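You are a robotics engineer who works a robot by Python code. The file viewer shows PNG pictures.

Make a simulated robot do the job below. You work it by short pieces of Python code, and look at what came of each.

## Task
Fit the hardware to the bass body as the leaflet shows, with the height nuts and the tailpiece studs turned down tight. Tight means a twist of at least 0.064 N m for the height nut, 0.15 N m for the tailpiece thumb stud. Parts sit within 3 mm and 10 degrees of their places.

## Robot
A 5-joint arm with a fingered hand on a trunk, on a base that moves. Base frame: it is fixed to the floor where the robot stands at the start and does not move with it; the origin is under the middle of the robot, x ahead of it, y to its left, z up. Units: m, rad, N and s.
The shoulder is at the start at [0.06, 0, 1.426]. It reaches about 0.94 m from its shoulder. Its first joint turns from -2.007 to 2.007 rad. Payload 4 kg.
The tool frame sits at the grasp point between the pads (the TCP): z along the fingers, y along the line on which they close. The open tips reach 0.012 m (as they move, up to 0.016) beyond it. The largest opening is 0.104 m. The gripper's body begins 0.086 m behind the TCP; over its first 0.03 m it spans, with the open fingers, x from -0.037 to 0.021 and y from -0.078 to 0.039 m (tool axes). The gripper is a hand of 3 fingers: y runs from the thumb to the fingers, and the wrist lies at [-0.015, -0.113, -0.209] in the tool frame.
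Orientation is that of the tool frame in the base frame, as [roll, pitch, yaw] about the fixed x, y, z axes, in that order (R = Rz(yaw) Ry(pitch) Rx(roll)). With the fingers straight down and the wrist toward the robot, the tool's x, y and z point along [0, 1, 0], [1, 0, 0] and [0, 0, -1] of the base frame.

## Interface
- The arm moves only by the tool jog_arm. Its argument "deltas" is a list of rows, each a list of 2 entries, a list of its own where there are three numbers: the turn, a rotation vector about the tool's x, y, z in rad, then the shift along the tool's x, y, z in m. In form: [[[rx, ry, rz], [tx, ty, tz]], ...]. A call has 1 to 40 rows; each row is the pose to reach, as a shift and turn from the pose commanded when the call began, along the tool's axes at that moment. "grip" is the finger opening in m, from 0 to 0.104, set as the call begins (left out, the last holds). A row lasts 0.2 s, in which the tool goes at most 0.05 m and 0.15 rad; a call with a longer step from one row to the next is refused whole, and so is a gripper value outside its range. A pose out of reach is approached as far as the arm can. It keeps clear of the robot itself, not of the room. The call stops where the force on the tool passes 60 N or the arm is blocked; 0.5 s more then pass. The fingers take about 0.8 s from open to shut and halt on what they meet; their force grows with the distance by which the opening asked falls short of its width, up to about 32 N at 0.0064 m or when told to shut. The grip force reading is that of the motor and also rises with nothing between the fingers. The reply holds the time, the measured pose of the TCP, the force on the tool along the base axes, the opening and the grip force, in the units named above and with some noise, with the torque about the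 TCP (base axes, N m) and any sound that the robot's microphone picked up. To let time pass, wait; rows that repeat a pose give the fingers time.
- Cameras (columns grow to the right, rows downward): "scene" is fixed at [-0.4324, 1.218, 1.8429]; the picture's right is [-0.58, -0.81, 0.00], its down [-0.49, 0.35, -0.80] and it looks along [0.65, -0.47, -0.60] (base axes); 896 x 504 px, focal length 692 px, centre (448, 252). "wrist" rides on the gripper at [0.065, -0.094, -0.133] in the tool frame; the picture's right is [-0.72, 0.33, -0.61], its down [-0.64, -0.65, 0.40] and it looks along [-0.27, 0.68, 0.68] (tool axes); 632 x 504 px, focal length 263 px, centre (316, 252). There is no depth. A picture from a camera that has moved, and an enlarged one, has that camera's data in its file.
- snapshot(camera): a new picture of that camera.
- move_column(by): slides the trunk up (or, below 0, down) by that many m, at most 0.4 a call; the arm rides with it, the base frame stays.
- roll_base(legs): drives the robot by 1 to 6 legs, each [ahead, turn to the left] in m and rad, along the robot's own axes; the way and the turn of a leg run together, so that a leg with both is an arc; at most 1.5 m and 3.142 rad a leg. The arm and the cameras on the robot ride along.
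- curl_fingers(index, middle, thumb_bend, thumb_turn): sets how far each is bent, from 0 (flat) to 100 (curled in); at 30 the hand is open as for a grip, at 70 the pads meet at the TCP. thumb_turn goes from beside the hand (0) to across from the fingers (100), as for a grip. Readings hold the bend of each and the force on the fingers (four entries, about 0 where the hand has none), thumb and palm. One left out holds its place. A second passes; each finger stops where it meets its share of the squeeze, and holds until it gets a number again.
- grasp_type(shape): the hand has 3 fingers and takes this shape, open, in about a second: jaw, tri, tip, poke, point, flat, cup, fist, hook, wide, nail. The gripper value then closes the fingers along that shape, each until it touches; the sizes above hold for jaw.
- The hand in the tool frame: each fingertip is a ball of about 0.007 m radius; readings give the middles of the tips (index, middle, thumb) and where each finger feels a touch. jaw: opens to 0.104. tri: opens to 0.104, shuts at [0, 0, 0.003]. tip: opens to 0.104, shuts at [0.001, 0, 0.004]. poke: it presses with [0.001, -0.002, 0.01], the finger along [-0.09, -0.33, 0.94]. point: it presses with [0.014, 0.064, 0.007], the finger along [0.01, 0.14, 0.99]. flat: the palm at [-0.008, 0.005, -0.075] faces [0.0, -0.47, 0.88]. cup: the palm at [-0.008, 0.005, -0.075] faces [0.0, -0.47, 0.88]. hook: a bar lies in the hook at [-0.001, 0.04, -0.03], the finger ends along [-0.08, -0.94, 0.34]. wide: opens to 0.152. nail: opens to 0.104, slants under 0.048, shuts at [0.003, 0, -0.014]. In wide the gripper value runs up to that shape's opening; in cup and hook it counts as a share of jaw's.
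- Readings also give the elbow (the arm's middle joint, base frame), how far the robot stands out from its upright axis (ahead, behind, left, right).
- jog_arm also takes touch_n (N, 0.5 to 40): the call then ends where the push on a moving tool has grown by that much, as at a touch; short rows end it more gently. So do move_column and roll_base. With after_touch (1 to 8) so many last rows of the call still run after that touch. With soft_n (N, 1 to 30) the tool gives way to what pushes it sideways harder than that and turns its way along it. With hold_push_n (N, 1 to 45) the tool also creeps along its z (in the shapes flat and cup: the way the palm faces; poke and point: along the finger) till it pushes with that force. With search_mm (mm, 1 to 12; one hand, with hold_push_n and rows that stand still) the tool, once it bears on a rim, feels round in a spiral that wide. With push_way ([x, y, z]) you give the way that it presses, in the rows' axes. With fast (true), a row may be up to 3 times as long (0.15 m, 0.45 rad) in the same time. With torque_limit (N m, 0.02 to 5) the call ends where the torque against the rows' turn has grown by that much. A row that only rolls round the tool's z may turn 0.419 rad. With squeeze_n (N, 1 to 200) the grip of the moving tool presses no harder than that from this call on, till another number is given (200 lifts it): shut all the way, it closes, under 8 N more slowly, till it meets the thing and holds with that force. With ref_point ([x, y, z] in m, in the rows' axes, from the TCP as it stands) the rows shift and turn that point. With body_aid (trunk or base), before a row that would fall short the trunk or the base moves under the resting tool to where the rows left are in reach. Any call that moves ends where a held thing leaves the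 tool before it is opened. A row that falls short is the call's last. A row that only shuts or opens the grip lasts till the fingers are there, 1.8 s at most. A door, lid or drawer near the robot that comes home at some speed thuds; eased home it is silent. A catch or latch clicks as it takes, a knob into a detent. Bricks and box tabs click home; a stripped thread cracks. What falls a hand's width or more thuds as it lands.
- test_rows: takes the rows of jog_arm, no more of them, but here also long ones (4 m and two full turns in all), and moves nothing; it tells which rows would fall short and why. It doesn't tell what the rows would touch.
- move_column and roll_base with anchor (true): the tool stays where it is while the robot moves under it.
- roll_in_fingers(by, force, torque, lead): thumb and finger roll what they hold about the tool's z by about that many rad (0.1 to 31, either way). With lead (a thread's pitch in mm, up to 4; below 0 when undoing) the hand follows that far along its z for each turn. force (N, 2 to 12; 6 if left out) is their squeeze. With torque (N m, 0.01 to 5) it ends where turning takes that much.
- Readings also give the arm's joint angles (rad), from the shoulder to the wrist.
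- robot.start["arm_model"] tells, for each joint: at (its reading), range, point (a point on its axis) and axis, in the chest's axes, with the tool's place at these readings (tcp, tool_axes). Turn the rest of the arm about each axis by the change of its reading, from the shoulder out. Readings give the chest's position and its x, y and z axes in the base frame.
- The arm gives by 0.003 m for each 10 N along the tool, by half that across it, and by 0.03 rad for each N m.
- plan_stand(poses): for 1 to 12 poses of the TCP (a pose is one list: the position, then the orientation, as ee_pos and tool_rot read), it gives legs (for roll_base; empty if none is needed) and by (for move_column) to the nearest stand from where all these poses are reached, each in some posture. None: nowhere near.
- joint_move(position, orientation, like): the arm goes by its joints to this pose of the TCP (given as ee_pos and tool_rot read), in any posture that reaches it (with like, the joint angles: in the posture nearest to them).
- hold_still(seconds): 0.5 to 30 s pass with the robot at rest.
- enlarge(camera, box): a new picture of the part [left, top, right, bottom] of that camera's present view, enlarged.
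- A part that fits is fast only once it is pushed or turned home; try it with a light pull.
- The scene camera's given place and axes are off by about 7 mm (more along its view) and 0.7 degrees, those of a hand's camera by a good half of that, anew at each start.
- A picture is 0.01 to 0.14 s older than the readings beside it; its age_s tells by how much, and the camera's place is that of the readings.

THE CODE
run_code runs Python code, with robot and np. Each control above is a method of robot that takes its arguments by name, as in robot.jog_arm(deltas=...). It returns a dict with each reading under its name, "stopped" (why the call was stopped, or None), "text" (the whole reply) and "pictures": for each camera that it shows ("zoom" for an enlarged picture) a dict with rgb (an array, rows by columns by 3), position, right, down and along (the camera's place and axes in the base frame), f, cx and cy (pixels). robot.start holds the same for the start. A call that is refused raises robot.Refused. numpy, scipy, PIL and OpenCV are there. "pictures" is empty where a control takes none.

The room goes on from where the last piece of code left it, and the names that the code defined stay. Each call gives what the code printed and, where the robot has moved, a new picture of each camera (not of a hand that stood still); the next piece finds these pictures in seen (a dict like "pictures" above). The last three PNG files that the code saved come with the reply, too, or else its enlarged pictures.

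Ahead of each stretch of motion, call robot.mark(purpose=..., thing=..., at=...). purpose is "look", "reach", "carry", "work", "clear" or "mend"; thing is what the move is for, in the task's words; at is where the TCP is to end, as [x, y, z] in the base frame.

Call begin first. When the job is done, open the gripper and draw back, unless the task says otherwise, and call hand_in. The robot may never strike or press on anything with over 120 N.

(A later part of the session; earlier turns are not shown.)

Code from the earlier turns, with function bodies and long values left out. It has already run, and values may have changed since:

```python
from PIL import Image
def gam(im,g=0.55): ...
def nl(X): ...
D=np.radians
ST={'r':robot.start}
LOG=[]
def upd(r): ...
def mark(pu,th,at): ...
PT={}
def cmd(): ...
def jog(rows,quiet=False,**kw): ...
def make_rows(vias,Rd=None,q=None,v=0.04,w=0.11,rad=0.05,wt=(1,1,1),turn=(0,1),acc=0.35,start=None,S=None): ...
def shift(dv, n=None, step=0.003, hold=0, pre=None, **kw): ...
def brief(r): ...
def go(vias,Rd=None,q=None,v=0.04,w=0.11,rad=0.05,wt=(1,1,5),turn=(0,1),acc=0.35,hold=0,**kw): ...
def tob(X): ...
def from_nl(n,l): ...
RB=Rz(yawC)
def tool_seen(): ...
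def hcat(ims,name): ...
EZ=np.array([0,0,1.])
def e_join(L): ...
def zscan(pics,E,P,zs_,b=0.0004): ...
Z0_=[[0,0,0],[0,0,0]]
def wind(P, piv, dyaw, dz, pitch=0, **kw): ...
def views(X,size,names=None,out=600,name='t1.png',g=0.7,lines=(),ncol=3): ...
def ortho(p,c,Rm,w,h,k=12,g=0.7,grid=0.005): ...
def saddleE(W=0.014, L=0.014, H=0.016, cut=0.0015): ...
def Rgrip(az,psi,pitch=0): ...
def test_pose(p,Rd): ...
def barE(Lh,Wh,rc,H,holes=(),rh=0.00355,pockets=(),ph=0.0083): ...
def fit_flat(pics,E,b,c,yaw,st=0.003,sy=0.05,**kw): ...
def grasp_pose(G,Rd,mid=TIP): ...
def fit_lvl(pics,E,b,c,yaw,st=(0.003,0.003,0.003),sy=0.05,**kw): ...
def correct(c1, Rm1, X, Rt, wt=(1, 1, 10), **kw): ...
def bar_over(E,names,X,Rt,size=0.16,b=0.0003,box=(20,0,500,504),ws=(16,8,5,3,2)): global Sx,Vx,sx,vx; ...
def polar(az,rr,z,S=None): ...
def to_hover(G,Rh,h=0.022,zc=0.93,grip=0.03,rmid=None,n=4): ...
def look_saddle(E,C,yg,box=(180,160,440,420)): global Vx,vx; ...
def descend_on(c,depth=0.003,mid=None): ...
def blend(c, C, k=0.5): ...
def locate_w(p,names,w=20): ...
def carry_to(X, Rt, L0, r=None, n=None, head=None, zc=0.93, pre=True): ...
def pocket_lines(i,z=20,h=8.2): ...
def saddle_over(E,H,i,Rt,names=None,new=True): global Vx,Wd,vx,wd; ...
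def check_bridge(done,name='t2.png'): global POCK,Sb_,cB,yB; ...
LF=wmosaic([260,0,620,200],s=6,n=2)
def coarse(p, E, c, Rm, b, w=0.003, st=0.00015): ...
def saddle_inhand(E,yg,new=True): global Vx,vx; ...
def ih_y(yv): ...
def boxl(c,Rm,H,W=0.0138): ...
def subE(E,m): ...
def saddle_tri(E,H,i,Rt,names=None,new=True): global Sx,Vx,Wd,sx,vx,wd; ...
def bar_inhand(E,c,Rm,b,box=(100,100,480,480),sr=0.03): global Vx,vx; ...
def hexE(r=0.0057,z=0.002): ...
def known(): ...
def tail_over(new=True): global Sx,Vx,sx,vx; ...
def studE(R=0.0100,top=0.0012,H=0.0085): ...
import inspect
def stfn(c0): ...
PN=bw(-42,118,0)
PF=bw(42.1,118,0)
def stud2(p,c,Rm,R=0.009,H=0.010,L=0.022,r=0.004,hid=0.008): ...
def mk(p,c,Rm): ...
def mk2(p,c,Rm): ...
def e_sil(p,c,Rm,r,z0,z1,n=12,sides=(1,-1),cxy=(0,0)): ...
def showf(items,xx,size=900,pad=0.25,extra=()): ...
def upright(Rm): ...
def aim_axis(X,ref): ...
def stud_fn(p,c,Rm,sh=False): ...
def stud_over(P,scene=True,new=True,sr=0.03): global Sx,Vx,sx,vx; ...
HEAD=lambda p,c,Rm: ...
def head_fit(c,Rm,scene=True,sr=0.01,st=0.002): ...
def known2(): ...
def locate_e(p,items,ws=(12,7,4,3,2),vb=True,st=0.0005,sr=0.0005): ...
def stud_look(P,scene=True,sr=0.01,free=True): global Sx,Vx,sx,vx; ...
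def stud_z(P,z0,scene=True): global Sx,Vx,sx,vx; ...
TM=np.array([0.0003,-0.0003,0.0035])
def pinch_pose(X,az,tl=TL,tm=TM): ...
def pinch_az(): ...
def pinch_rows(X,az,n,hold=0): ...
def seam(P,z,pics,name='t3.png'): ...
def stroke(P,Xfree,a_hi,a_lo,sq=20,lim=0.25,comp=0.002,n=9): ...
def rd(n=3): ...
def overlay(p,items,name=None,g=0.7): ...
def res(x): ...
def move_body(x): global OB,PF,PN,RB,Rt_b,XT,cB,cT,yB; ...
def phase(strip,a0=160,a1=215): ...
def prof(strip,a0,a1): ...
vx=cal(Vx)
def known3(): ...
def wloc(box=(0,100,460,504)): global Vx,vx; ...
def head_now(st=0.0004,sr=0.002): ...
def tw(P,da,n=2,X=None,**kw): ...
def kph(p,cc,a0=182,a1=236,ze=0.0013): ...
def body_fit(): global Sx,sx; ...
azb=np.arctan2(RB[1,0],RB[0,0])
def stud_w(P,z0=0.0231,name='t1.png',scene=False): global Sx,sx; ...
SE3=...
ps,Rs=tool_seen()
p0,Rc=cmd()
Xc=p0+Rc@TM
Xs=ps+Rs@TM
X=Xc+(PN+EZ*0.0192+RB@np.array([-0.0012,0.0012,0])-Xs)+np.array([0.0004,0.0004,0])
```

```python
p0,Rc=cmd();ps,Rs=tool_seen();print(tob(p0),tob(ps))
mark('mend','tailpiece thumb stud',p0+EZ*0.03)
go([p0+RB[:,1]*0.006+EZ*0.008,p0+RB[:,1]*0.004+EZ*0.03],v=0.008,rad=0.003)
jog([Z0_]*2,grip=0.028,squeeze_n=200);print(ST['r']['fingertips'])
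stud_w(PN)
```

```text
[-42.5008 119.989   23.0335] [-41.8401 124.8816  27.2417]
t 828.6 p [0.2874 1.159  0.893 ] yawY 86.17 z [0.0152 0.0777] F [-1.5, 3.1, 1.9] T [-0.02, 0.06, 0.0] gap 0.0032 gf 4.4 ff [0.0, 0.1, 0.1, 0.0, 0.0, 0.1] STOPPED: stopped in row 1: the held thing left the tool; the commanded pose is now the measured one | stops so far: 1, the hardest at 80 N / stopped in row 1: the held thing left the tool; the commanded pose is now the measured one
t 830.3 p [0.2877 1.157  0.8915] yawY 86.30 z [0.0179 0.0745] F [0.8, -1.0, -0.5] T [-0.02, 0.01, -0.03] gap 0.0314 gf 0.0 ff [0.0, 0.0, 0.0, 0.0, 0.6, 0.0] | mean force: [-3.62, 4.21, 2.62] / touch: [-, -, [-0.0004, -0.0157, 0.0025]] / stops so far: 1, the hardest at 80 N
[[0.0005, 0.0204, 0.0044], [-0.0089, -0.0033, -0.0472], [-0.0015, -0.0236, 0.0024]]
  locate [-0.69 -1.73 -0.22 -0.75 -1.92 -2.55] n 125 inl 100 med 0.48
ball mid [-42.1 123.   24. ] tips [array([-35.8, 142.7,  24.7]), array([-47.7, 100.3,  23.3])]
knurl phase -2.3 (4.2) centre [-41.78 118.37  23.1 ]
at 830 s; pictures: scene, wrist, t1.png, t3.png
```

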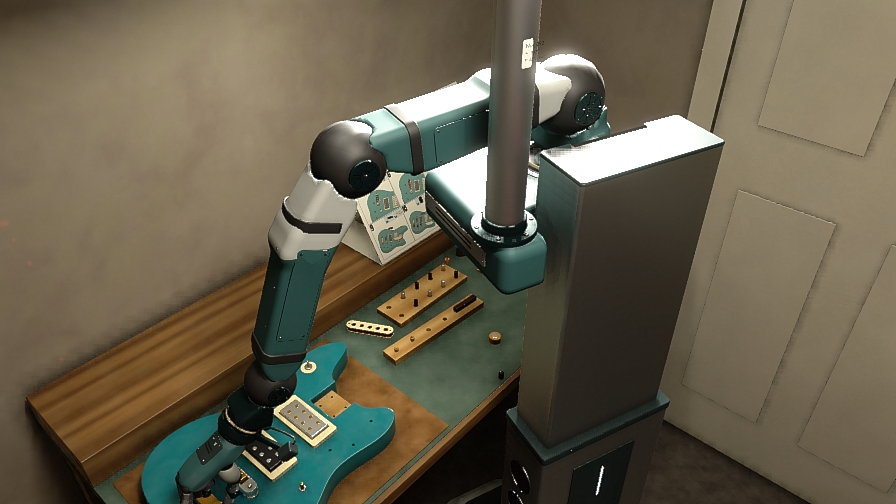

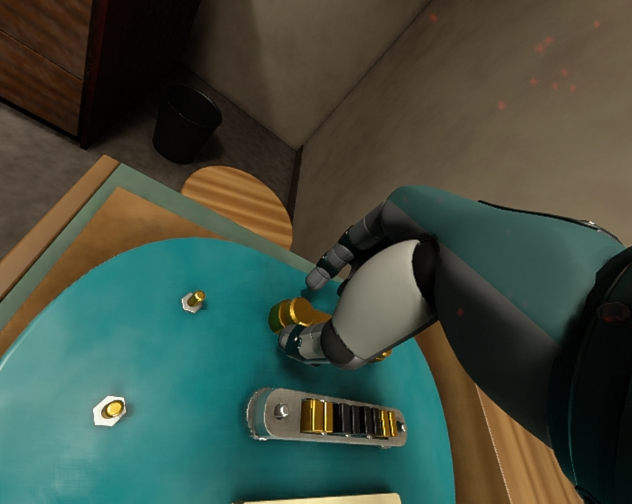

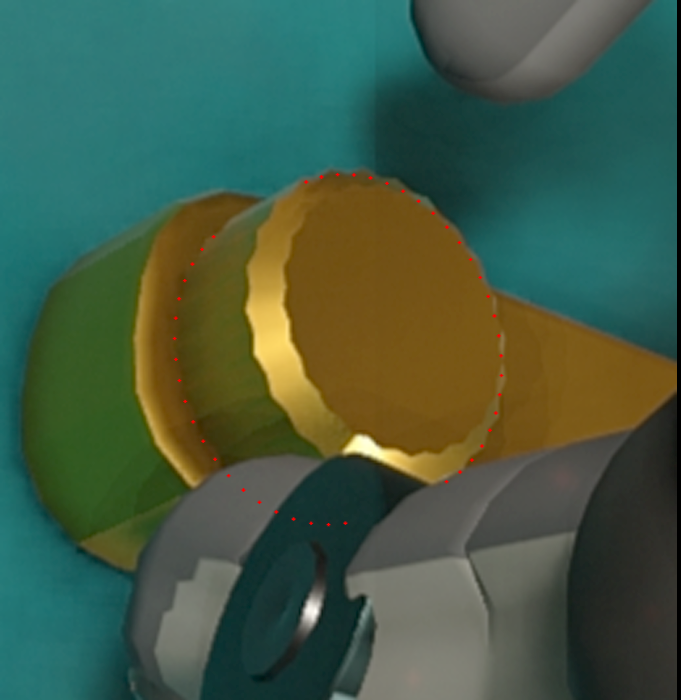

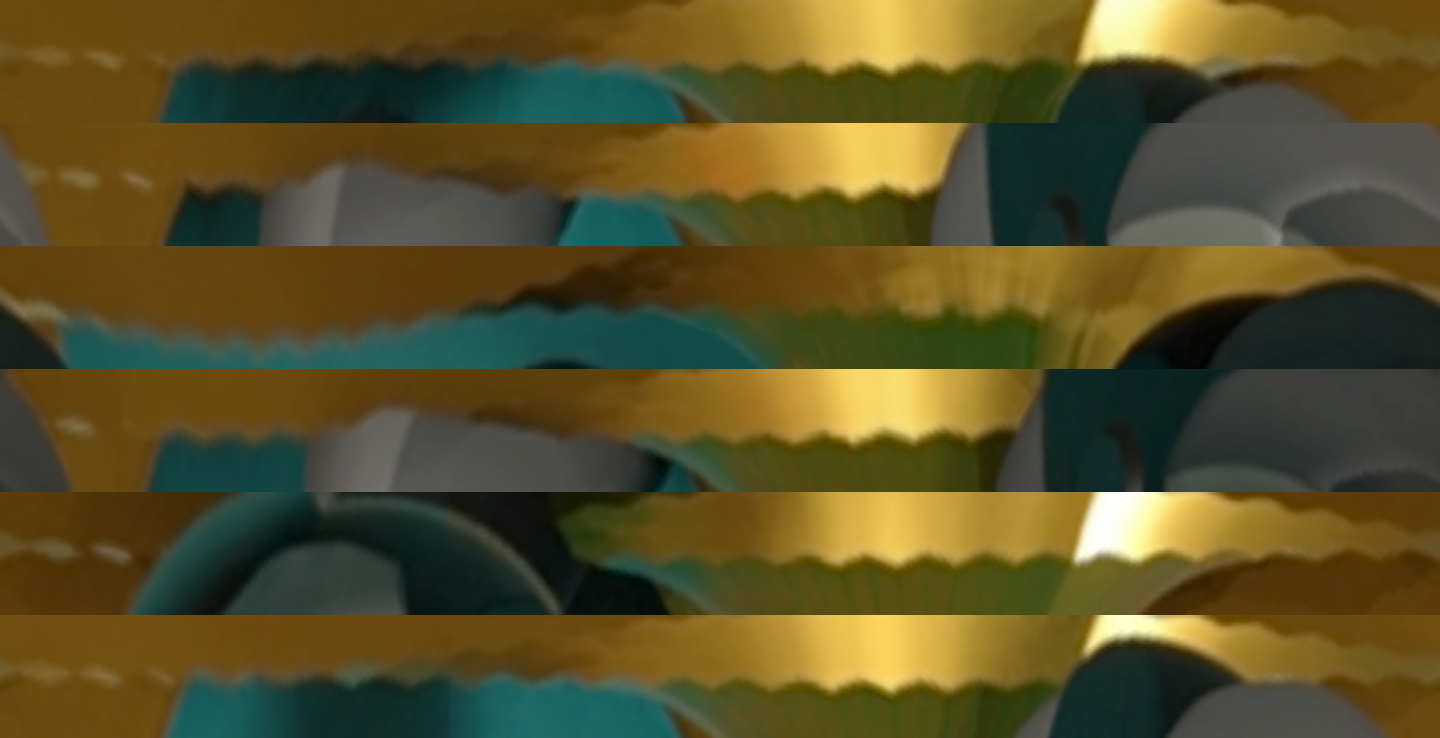

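```python
dB_=body_fit();move_body(dB_);azb=np.arctan2(RB[1,0],RB[0,0])
wloc((0,40,460,504));ps,Rs=tool_seen();p0,Rc=cmd();Xc=p0+Rc@TM;Xs=ps+Rs@TM;print(tob(Xs))
d=PN+EZ*0.0203+RB@np.array([0.0003,0.0006,0])-Xs
mark('mend','tailpiece thumb stud',p0+d)
r=shift([0,0,d[2]],n=2,pre=[d[0],d[1],0])
stud_w(PN);z,_=zscan([vx],studE(0.0101,0.0012,0.009),PN,np.arange(0.022,0.026,0.00005));print('top',z)
```

```text
18 body moved [-0.02 -0.02  0.59] res max, med 7.79 0.05
  locate [-0.73 -1.77 -0.18 -1.2  -1.93 -1.97] n 122 inl 99 med 0.46
[-42.1141 122.989   23.9661]
t 831.2 p [0.2902 1.1545 0.8882] yawY 86.25 z [0.0199 0.0744] F [0.2, -0.1, 0.1] T [0.01, 0.0, 0.01] gap 0.0279 gf 0.0 ff [0.0, 0.0, 0.1, 0.0, 0.1, 0.1] | stops so far: 1, the hardest at 80 N
  locate [-1.    2.69 -1.39 -7.51 -6.17 -6.67] n 155 inl 131 med 0.42
ball mid [-42.  119.6  19.7] tips [array([-35.5, 139.3,  20.2]), array([-48.7,  98.5,  18.7])]
knurl phase -2.8 (3.9) centre [-41.9  118.54  23.1 ]
top 0.023550000000000043
at 831 s; pictures: scene, wrist, t1.png, t3.png
```

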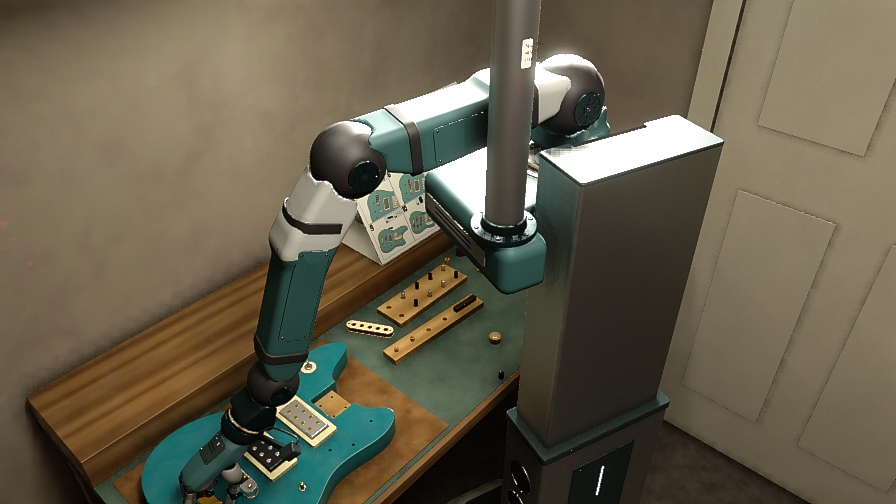

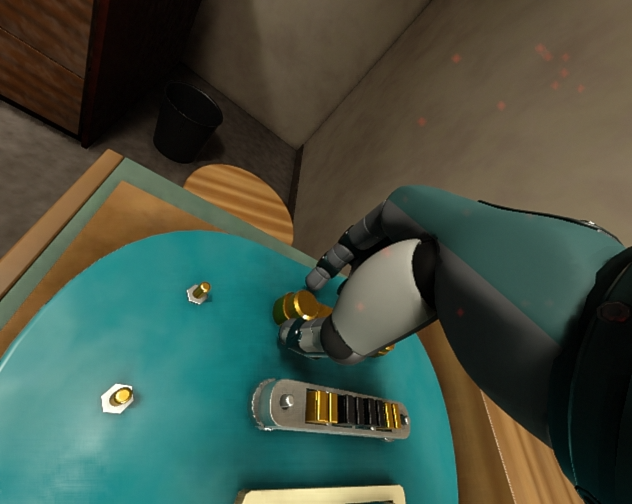

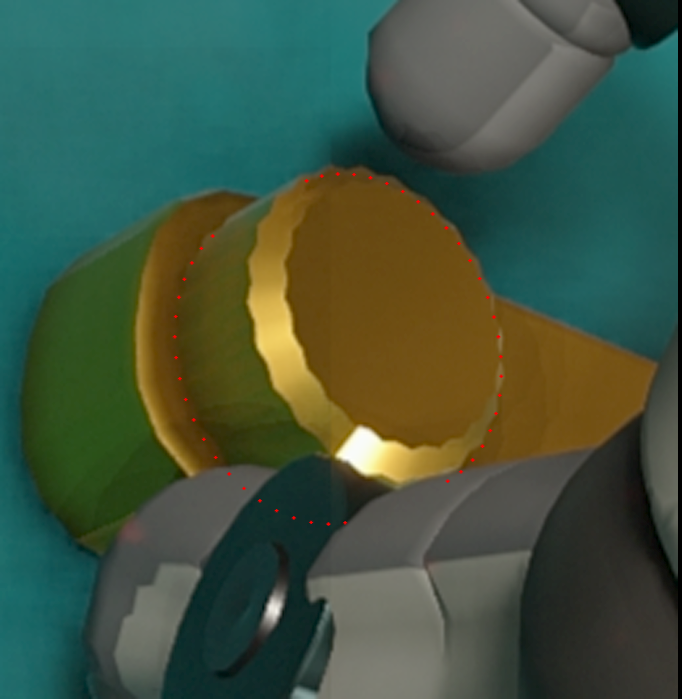

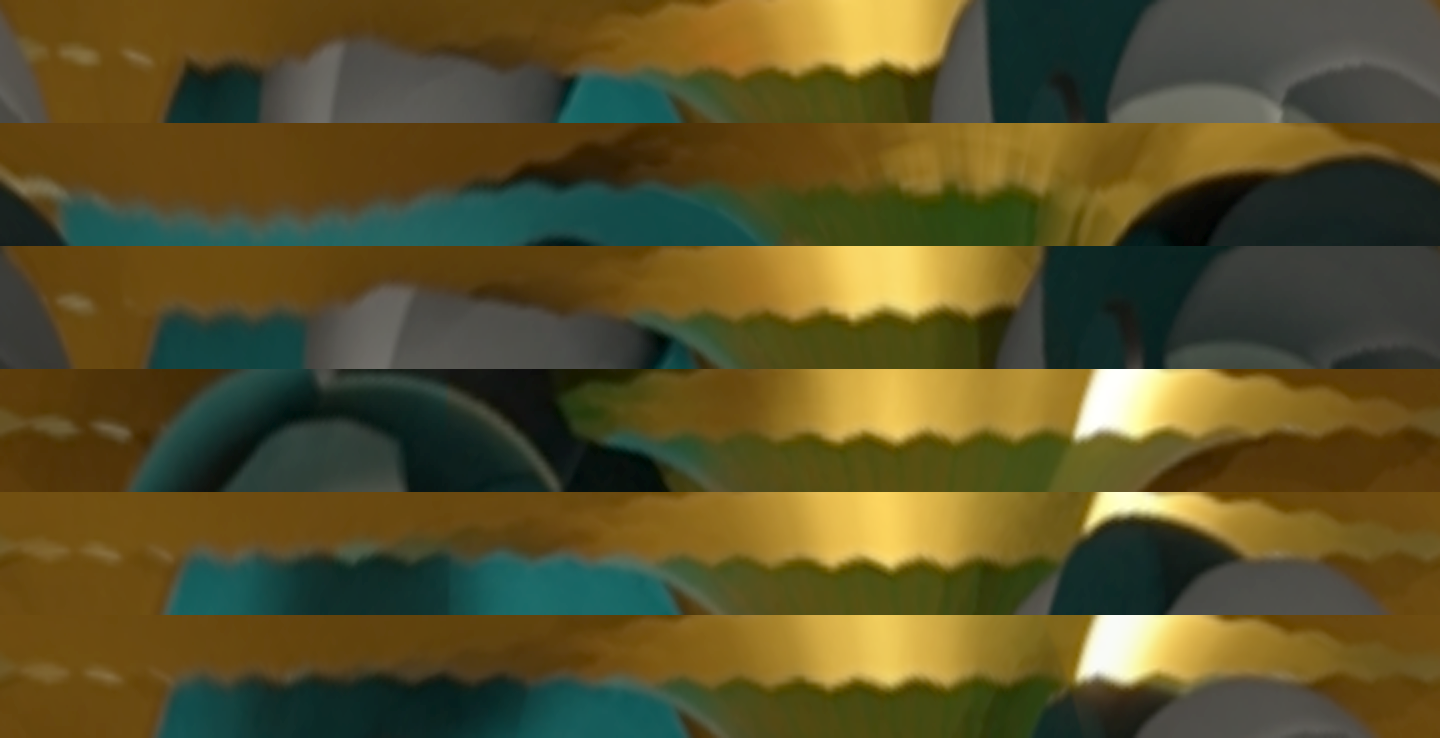

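```python
r=upd(robot.roll_in_fingers(by=4.0,force=12,lead=0.1));brief(r)
stud_w(PN);z,_=zscan([vx],studE(0.0101,0.0012,0.009),PN,np.arange(0.022,0.026,0.00005));print('top',z)
```

```text
t 847.8 p [0.2906 1.1543 0.8881] yawY 86.14 z [0.0201 0.0743] F [-0.3, -0.4, -0.2] T [-0.01, -0.01, -0.02] gap 0.0152 gf 12.0 ff [10.0, 0.0, 0.0, 0.0, 10.3, 0.0] STOPPED: the wrist has no room to roll | mean force: [-0.02, 0.35, -0.09] / touch: [[0.0011, 0.0083, 0.0024], -, [0.0007, -0.0117, 0.003]] / stops so far: 1, the hardest at 80 N / fingers rolled: 2.147 / strokes: 4 / stopped: the wrist has no room to roll
  locate [-0.78  3.08 -1.36 -7.84 -5.6  -6.07] n 157 inl 127 med 0.46
ball mid [-41.4 119.7  19.6] tips [array([-39.3, 130.8,  20.3]), array([-46.2, 104.6,  20.5])]
knurl phase 2.4 (3.9) centre [-41.98 118.29  23.1 ]
top 0.023250000000000035
at 848 s; pictures: scene, wrist, t1.png, t3.png
```

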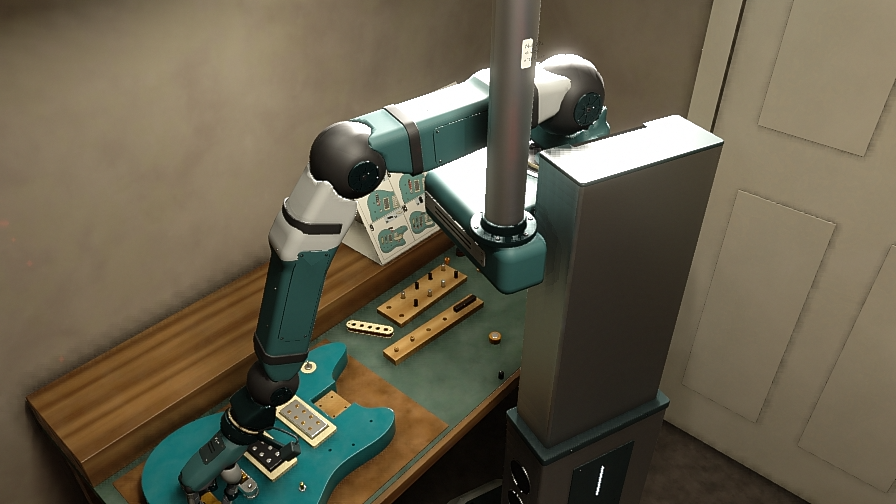

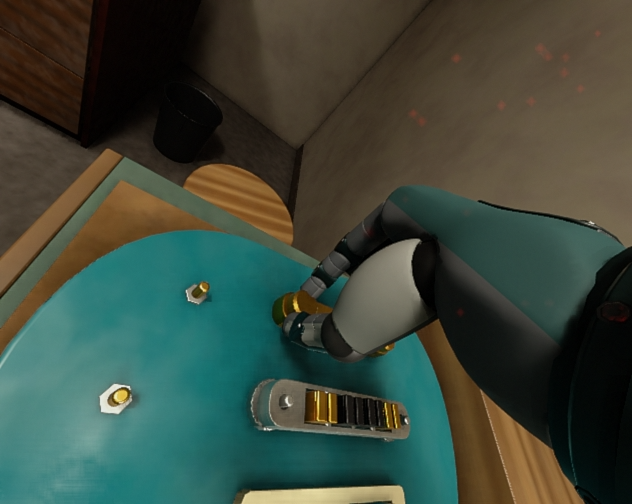

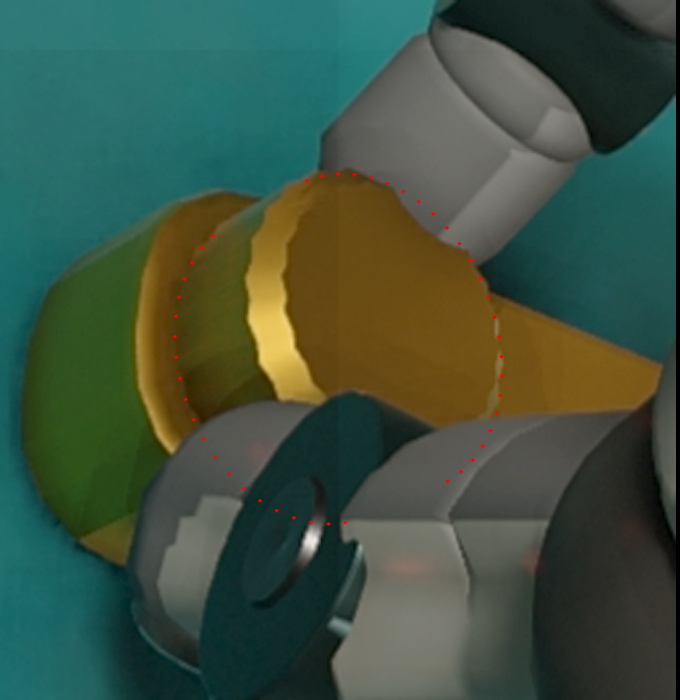

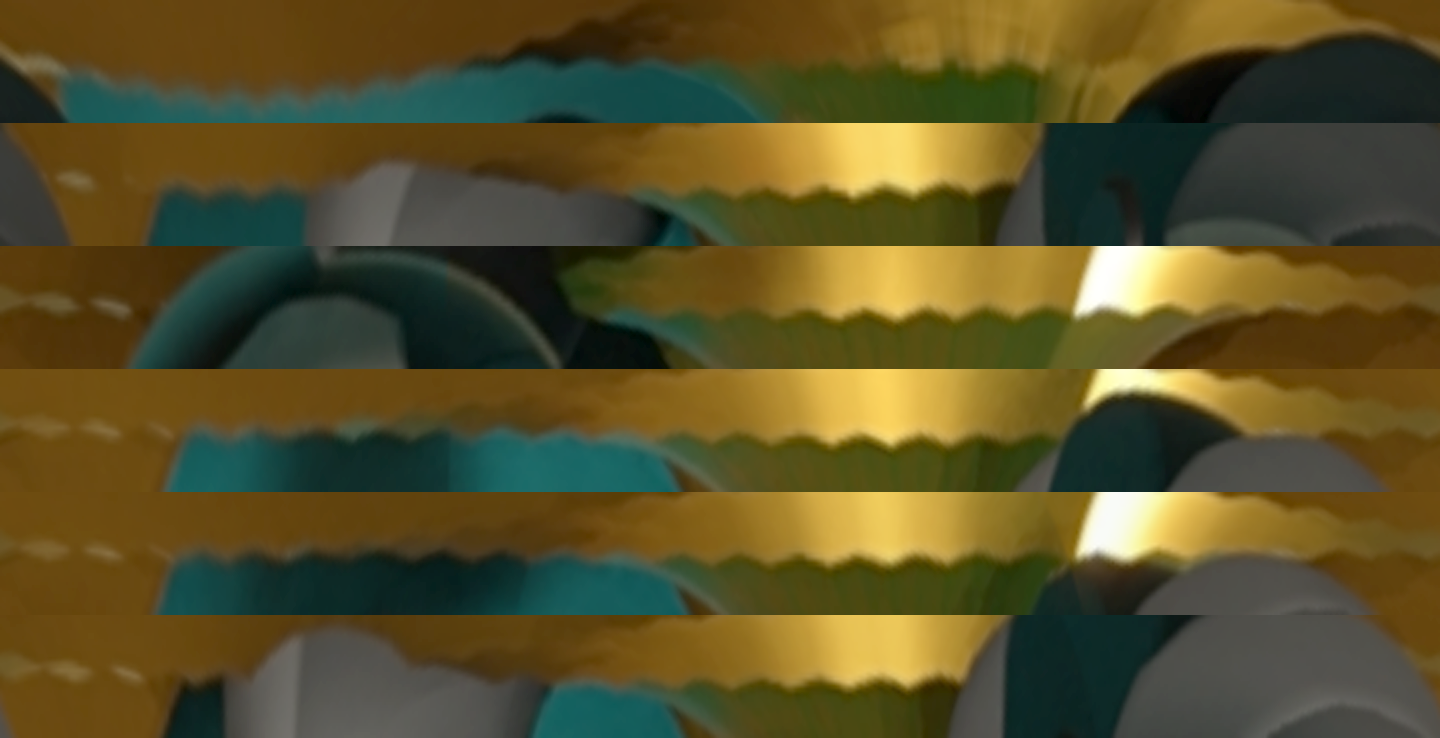

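```python
s=robot.snapshot(camera='wrist');print([k for k in s],s['text'])
s=robot.enlarge(camera='wrist',box=[250,250,350,350]);print([k for k in s],s['text'])
T=np.array([L['torque'][2] for L in LOG if L.get('grip_force',9)<1 and max(L['finger forces'])<0.3]);print(len(T),T.mean(),T.std())
T=np.array([L['torque'][2] for L in LOG[-150:] if L.get('grip_force',9)<1 and max(L['finger forces'])<0.3]);print(len(T),T.mean(),T.std())
Image.fromarray(SE3[-1]).save('t3.png')
```

```text
['stopped', 'text', 'taken', 'pictures'] taken
['stopped', 'text', '5.04 times; it has an f, cx and cy of its own', 'pictures'] 5.04 times; it has an f, cx and cy of its own
100 -0.0044 0.0208
42 -0.0019047619047619052 0.022807485742529613
at 848 s; pictures: t3.png
```

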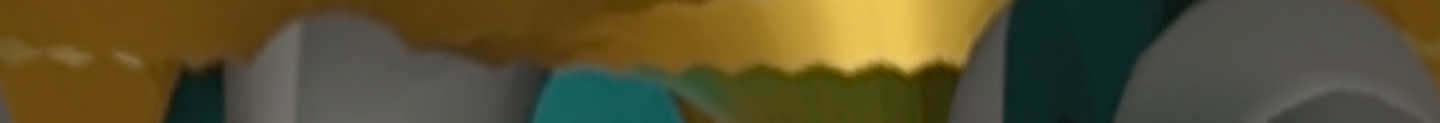

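```python
r=upd(robot.roll_in_fingers(by=0.8,force=12,lead=0.1));brief(r);print(r['fingertips'])
stud_w(PN)
```

```text
t 852.8 p [0.2911 1.1537 0.8873] yawY 86.14 z [0.0201 0.0743] F [0.5, 0.5, 0.5] T [0.0, -0.01, 0.0] gap 0.0245 gf 0.0 ff [0.0, 0.0, 0.0, 0.0, 0.1, 0.0] STOPPED: it turns too hard, or the strokes slip, at about 0.20 N m | stops so far: 1, the hardest at 80 N / fingers rolled: 0.454 / strokes: 2 / stopped: it turns too hard, or the strokes slip, at about 0.20 N m
[[0.0042, 0.0158, 0.0043], [-0.0088, -0.0032, -0.0516], [-0.0024, -0.0211, 0.003]]
  locate [ 0.51  2.77  0.21 -7.28 -6.41 -7.  ] n 145 inl 123 med 0.46
ball mid [-41.1 119.8  19.6] tips [array([-39.7, 136.3,  19.8]), array([-45.2,  99.2,  18.7])]
knurl phase 1.7 (4.4) centre [-42.08 118.34  23.1 ]
at 853 s; pictures: scene, wrist, t1.png, t3.png
```

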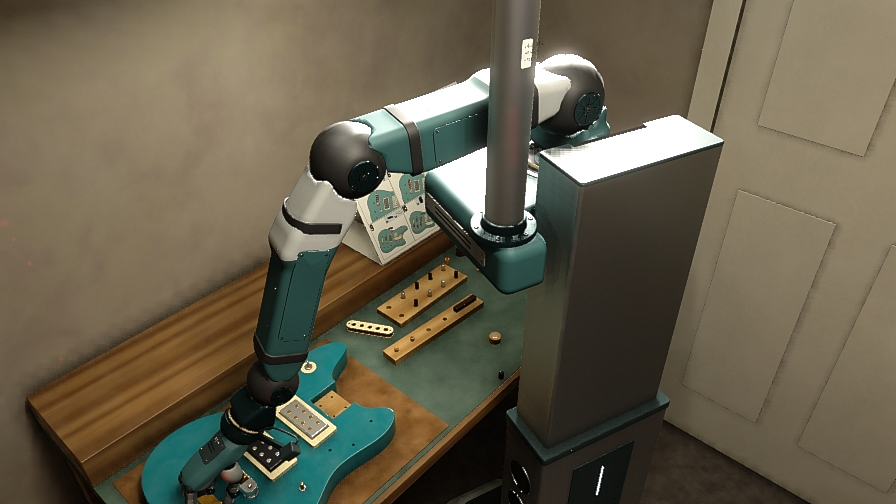

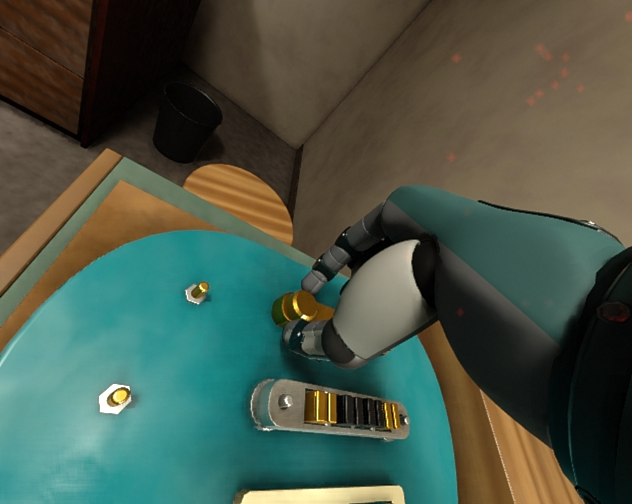

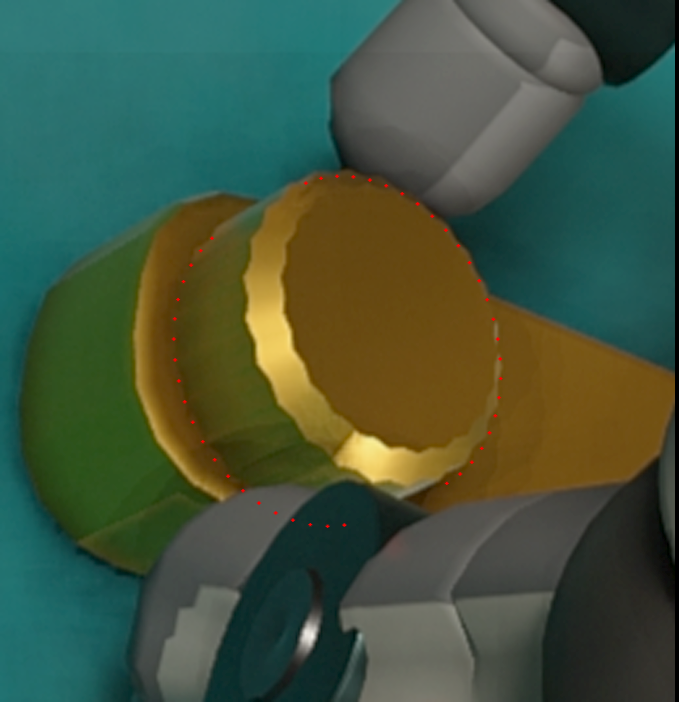

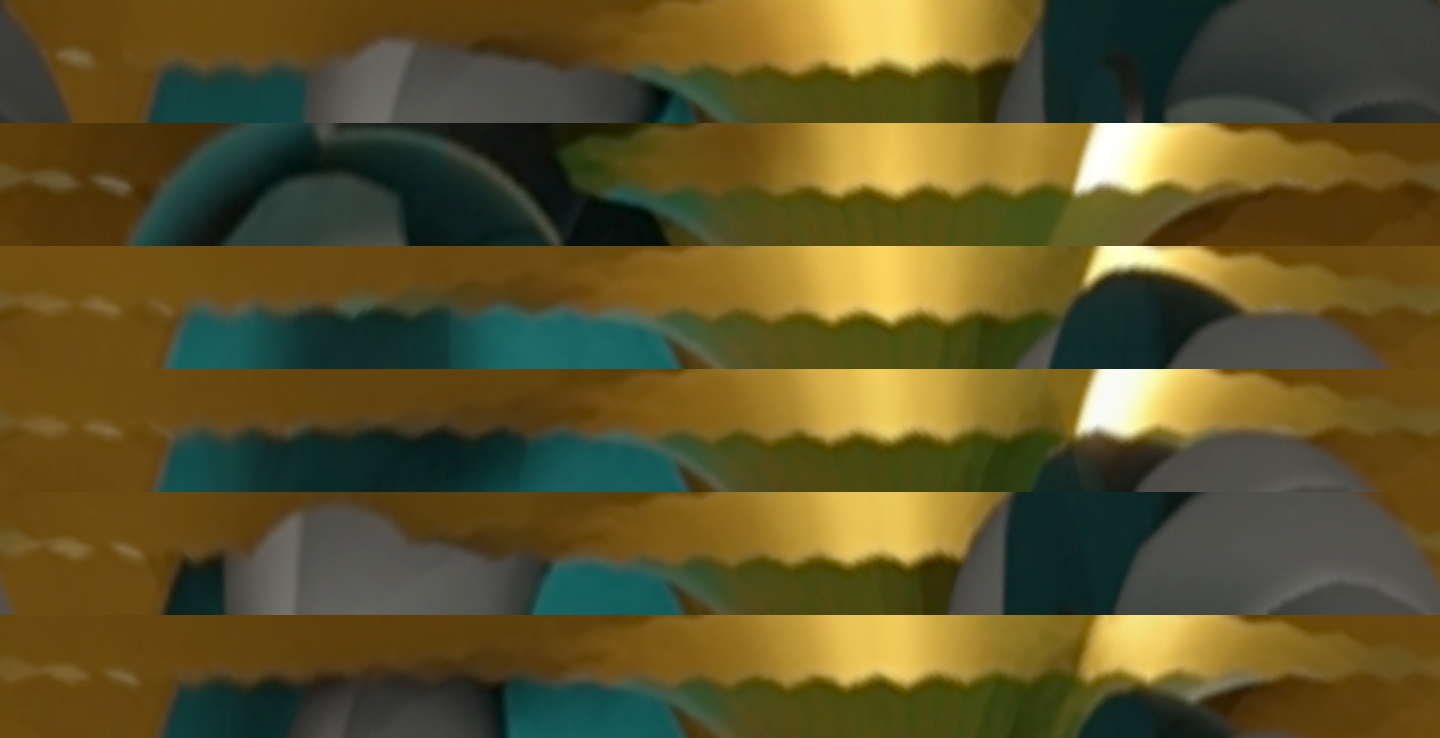

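```python
ps,Rs=tool_seen();p0,Rc=cmd();lag=ps-p0;print(np.round(lag*1000,1))
p,q,Rf=pinch_pose(PF+EZ*0.0203+RB@np.array([0.0002,0.0012,0])-lag*0.5,azb+D(66))
mark('work','tailpiece thumb stud',p)
rows=make_rows([np.r_[p0[:2],0.907],np.r_[p[:2],0.907],p],q=q,rad=0.008,turn=(0.15,0.75),v=0.022);t=robot.test_rows(deltas=rows)['text'];print(len(rows),t)
if t.startswith('every'):
    jog(rows);SE3=[];stud_w(PF,scene=True)
```

```text
[ 0.6 -0.3 -0.4]
8 every row is in reach
fingertips at the last pose, as now bent (base frame): [[0.37, 1.191, 0.885], [0.376, 1.167, 0.94], [0.372, 1.153, 0.884]]
t 854.9 p [0.3708 1.1743 0.8884] yawY 81.59 z [0.0513 0.0596] F [1.1, -1.6, 0.7] T [0.01, -0.01, -0.02] gap 0.0200 gf 0.2 ff [0.0, 0.0, 0.0, 0.0, 0.7, 0.1] | touch: [-, -, [0.002, -0.0146, 0.0078]] / stops so far: 1, the hardest at 80 N
  locate [-0.05  1.3  -0.48 -9.19 -2.69 -7.76] n 155 inl 124 med 0.54
ball mid [ 41.8 119.5  20. ] tips [array([ 49.5, 135.7,  20. ]), array([ 34.6, 102. ,  19.6])]
knurl phase -5.6 (4.2) centre [ 42.03 118.1   23.1 ]
scene phase -5.3 (4.1)
at 855 s; pictures: scene, wrist, t1.png, t3.png
```

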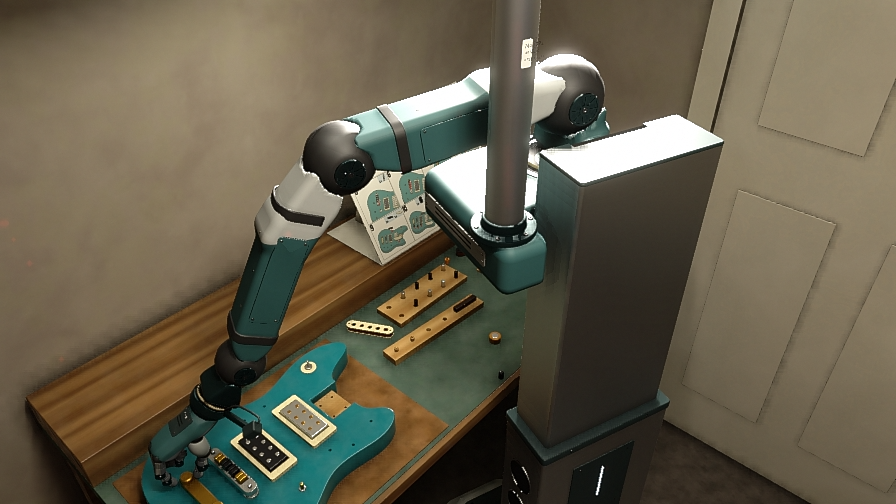

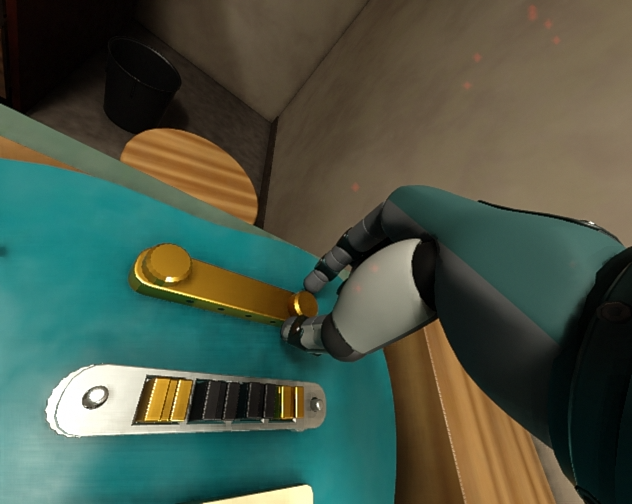

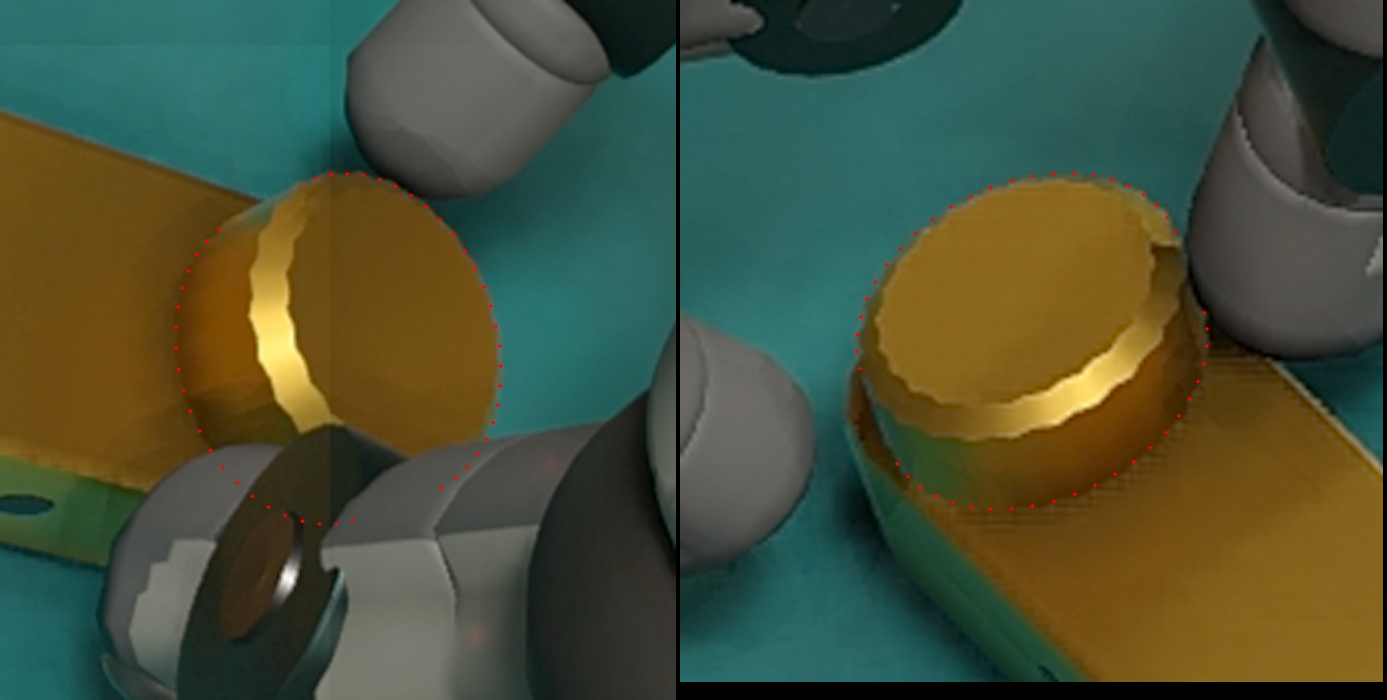

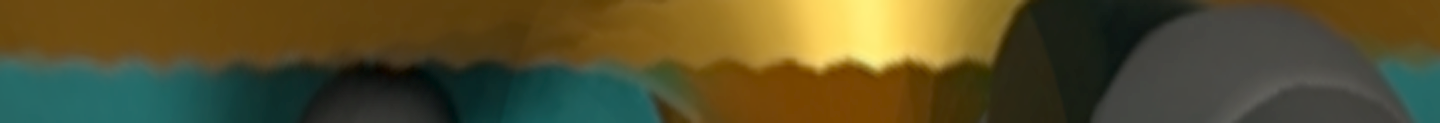

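```python
r=upd(robot.roll_in_fingers(by=0.8,force=12,lead=0.1));brief(r);print(r['fingertips'])
stud_w(PF,scene=True)
```

```text
t 861.8 p [0.3711 1.1741 0.8879] yawY 81.59 z [0.0513 0.0596] F [-0.8, 0.6, -0.4] T [-0.01, 0.0, 0.02] gap 0.0223 gf 0.1 ff [0.1, 0.0, 0.0, 0.0, 0.0, 0.1] STOPPED: it turns too hard, or the strokes slip, at about 0.18 N m | mean force: [0.12, 0.44, 1.22] / stops so far: 1, the hardest at 80 N / fingers rolled: 0.384 / strokes: 2 / stopped: it turns too hard, or the strokes slip, at about 0.18 N m
[[0.0041, 0.0168, 0.0038], [-0.0085, -0.0033, -0.0505], [-0.0036, -0.0212, 0.0021]]
  locate [-1.42  0.7   0.48 -6.42 -4.52 -6.36] n 157 inl 133 med 0.49
ball mid [ 41.9 119.3  19.7] tips [array([ 45.2, 136.4,  20.2]), array([37.2, 98.5, 20.1])]
knurl phase -6.0 (4.0) centre [ 42.04 118.14  23.1 ]
scene phase -5.7 (4.3)
at 862 s; pictures: scene, wrist, t1.png, t3.png
```

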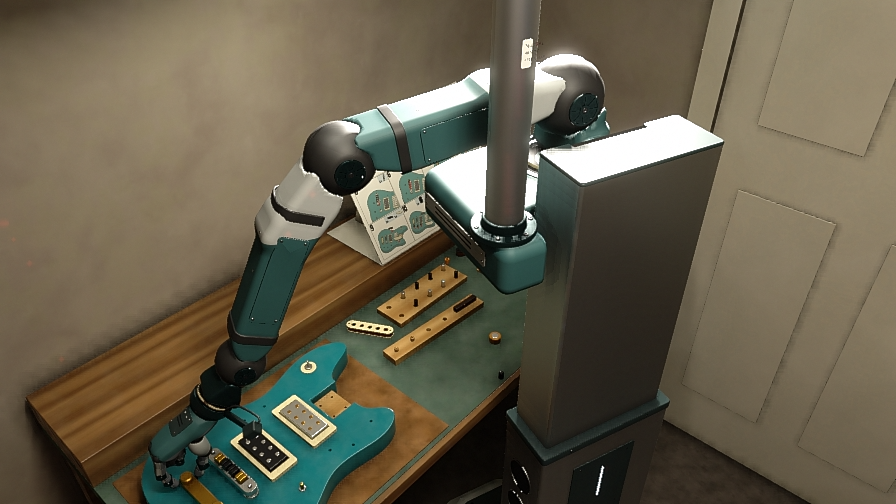

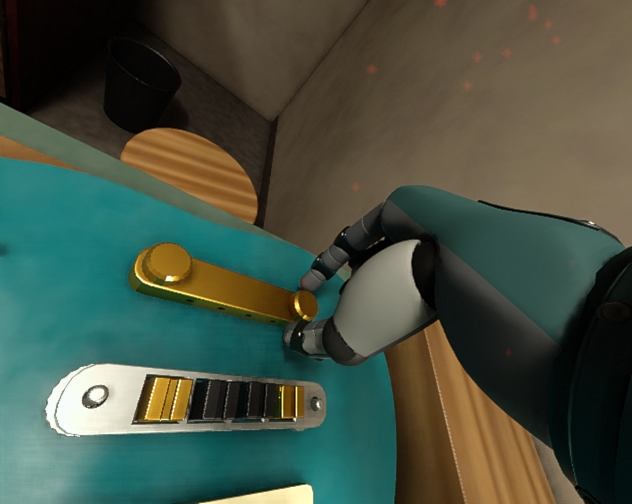

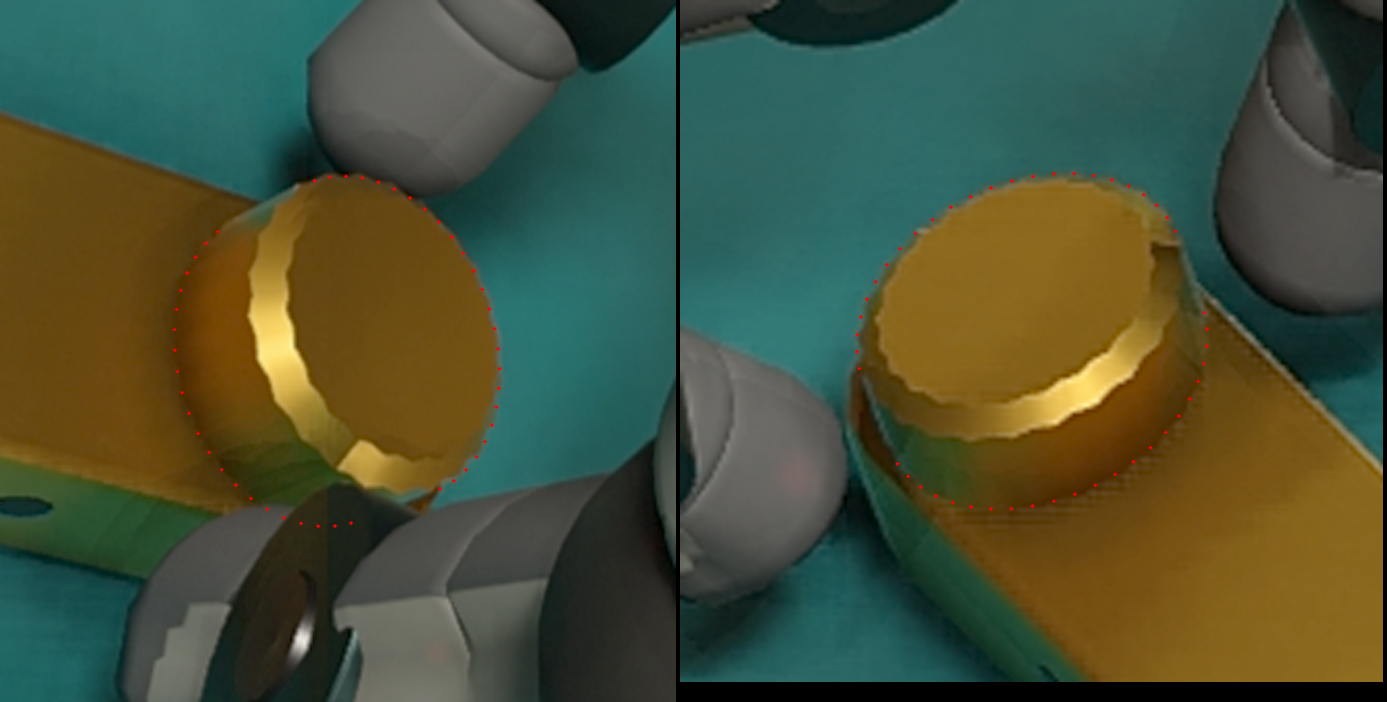

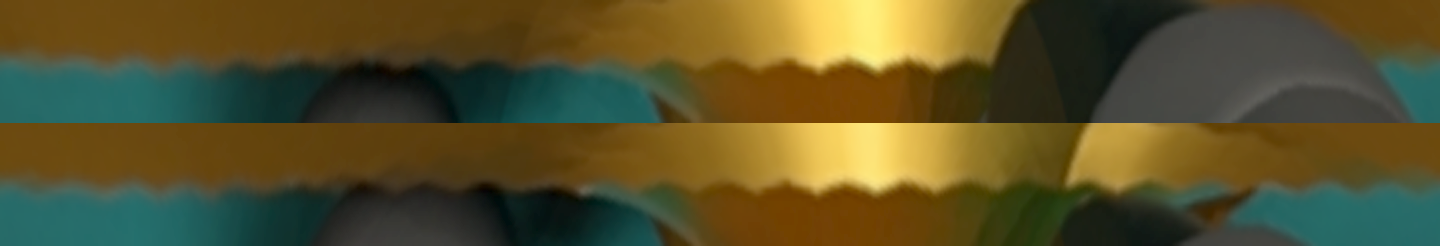

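```python
im=LF['rgb'];print(im.shape);hcat([gam(im,0.8)],'t1.png')
print({k:np.round(v,4) for k,v in PT.items()})
TRc=from_nl(0.61,0.38) if True else None
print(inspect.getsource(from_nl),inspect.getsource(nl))
```

```text
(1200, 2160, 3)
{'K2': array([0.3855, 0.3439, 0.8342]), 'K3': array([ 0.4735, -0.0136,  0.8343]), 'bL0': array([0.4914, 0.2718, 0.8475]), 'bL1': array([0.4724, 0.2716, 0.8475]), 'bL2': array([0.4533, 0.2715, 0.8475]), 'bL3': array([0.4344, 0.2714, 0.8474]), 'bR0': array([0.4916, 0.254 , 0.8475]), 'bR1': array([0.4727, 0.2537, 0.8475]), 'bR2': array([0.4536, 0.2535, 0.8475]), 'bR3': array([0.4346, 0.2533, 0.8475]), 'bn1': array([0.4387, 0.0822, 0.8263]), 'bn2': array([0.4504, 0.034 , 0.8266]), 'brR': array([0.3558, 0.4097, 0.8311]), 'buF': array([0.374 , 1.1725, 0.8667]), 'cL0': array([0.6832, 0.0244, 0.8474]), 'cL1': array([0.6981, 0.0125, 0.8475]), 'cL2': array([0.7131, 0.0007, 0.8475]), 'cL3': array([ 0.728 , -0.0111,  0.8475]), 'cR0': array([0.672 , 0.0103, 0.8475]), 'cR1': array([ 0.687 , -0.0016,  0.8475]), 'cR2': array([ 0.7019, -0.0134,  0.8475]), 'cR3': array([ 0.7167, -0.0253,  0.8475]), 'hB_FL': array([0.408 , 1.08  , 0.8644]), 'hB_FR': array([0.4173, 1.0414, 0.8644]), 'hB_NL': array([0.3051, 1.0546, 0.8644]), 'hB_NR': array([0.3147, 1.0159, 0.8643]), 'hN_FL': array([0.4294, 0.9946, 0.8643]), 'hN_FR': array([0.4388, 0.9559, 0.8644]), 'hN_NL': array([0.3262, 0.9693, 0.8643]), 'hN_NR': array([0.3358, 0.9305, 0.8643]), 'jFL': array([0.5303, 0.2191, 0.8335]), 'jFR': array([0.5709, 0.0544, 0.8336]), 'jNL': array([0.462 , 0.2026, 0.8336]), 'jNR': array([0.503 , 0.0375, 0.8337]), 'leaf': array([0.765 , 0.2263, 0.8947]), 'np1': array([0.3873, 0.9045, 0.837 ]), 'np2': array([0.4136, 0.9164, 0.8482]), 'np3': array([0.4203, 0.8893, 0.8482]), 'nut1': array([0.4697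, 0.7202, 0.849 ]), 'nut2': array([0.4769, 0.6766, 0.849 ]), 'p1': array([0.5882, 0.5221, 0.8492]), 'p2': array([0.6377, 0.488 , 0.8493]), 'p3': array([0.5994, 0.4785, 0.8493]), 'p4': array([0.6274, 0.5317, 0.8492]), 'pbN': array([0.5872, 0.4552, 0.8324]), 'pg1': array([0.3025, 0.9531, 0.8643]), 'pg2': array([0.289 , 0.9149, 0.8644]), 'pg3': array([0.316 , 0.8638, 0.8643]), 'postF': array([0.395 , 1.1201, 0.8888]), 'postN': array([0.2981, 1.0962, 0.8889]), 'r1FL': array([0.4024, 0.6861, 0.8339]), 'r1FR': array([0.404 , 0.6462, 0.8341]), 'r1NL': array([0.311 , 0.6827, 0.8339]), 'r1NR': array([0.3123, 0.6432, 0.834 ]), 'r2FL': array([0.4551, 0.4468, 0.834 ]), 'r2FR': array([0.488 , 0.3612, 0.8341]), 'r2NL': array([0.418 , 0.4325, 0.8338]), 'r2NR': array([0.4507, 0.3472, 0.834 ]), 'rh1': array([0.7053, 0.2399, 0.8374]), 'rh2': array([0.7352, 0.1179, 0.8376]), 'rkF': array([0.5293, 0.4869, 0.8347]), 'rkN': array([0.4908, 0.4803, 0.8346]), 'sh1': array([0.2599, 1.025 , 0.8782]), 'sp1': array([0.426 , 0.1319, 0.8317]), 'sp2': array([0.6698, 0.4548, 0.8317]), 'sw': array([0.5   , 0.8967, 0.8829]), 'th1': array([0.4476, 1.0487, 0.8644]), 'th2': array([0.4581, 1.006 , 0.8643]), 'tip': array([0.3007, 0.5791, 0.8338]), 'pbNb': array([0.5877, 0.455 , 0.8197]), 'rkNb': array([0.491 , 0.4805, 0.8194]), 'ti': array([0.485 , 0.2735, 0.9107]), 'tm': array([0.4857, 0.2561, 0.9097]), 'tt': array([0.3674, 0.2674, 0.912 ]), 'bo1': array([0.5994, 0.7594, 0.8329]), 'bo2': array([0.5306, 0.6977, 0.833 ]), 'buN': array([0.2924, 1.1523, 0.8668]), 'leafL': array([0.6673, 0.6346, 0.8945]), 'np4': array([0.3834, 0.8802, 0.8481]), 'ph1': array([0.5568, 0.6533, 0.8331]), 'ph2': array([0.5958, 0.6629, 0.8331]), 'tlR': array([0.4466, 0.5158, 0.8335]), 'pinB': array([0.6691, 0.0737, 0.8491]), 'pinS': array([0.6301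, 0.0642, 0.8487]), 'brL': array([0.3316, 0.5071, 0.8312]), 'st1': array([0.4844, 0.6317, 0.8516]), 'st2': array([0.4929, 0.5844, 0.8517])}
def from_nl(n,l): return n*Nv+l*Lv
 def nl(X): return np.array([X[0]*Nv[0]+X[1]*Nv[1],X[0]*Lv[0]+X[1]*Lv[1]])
at 862 s; pictures: t1.png
```

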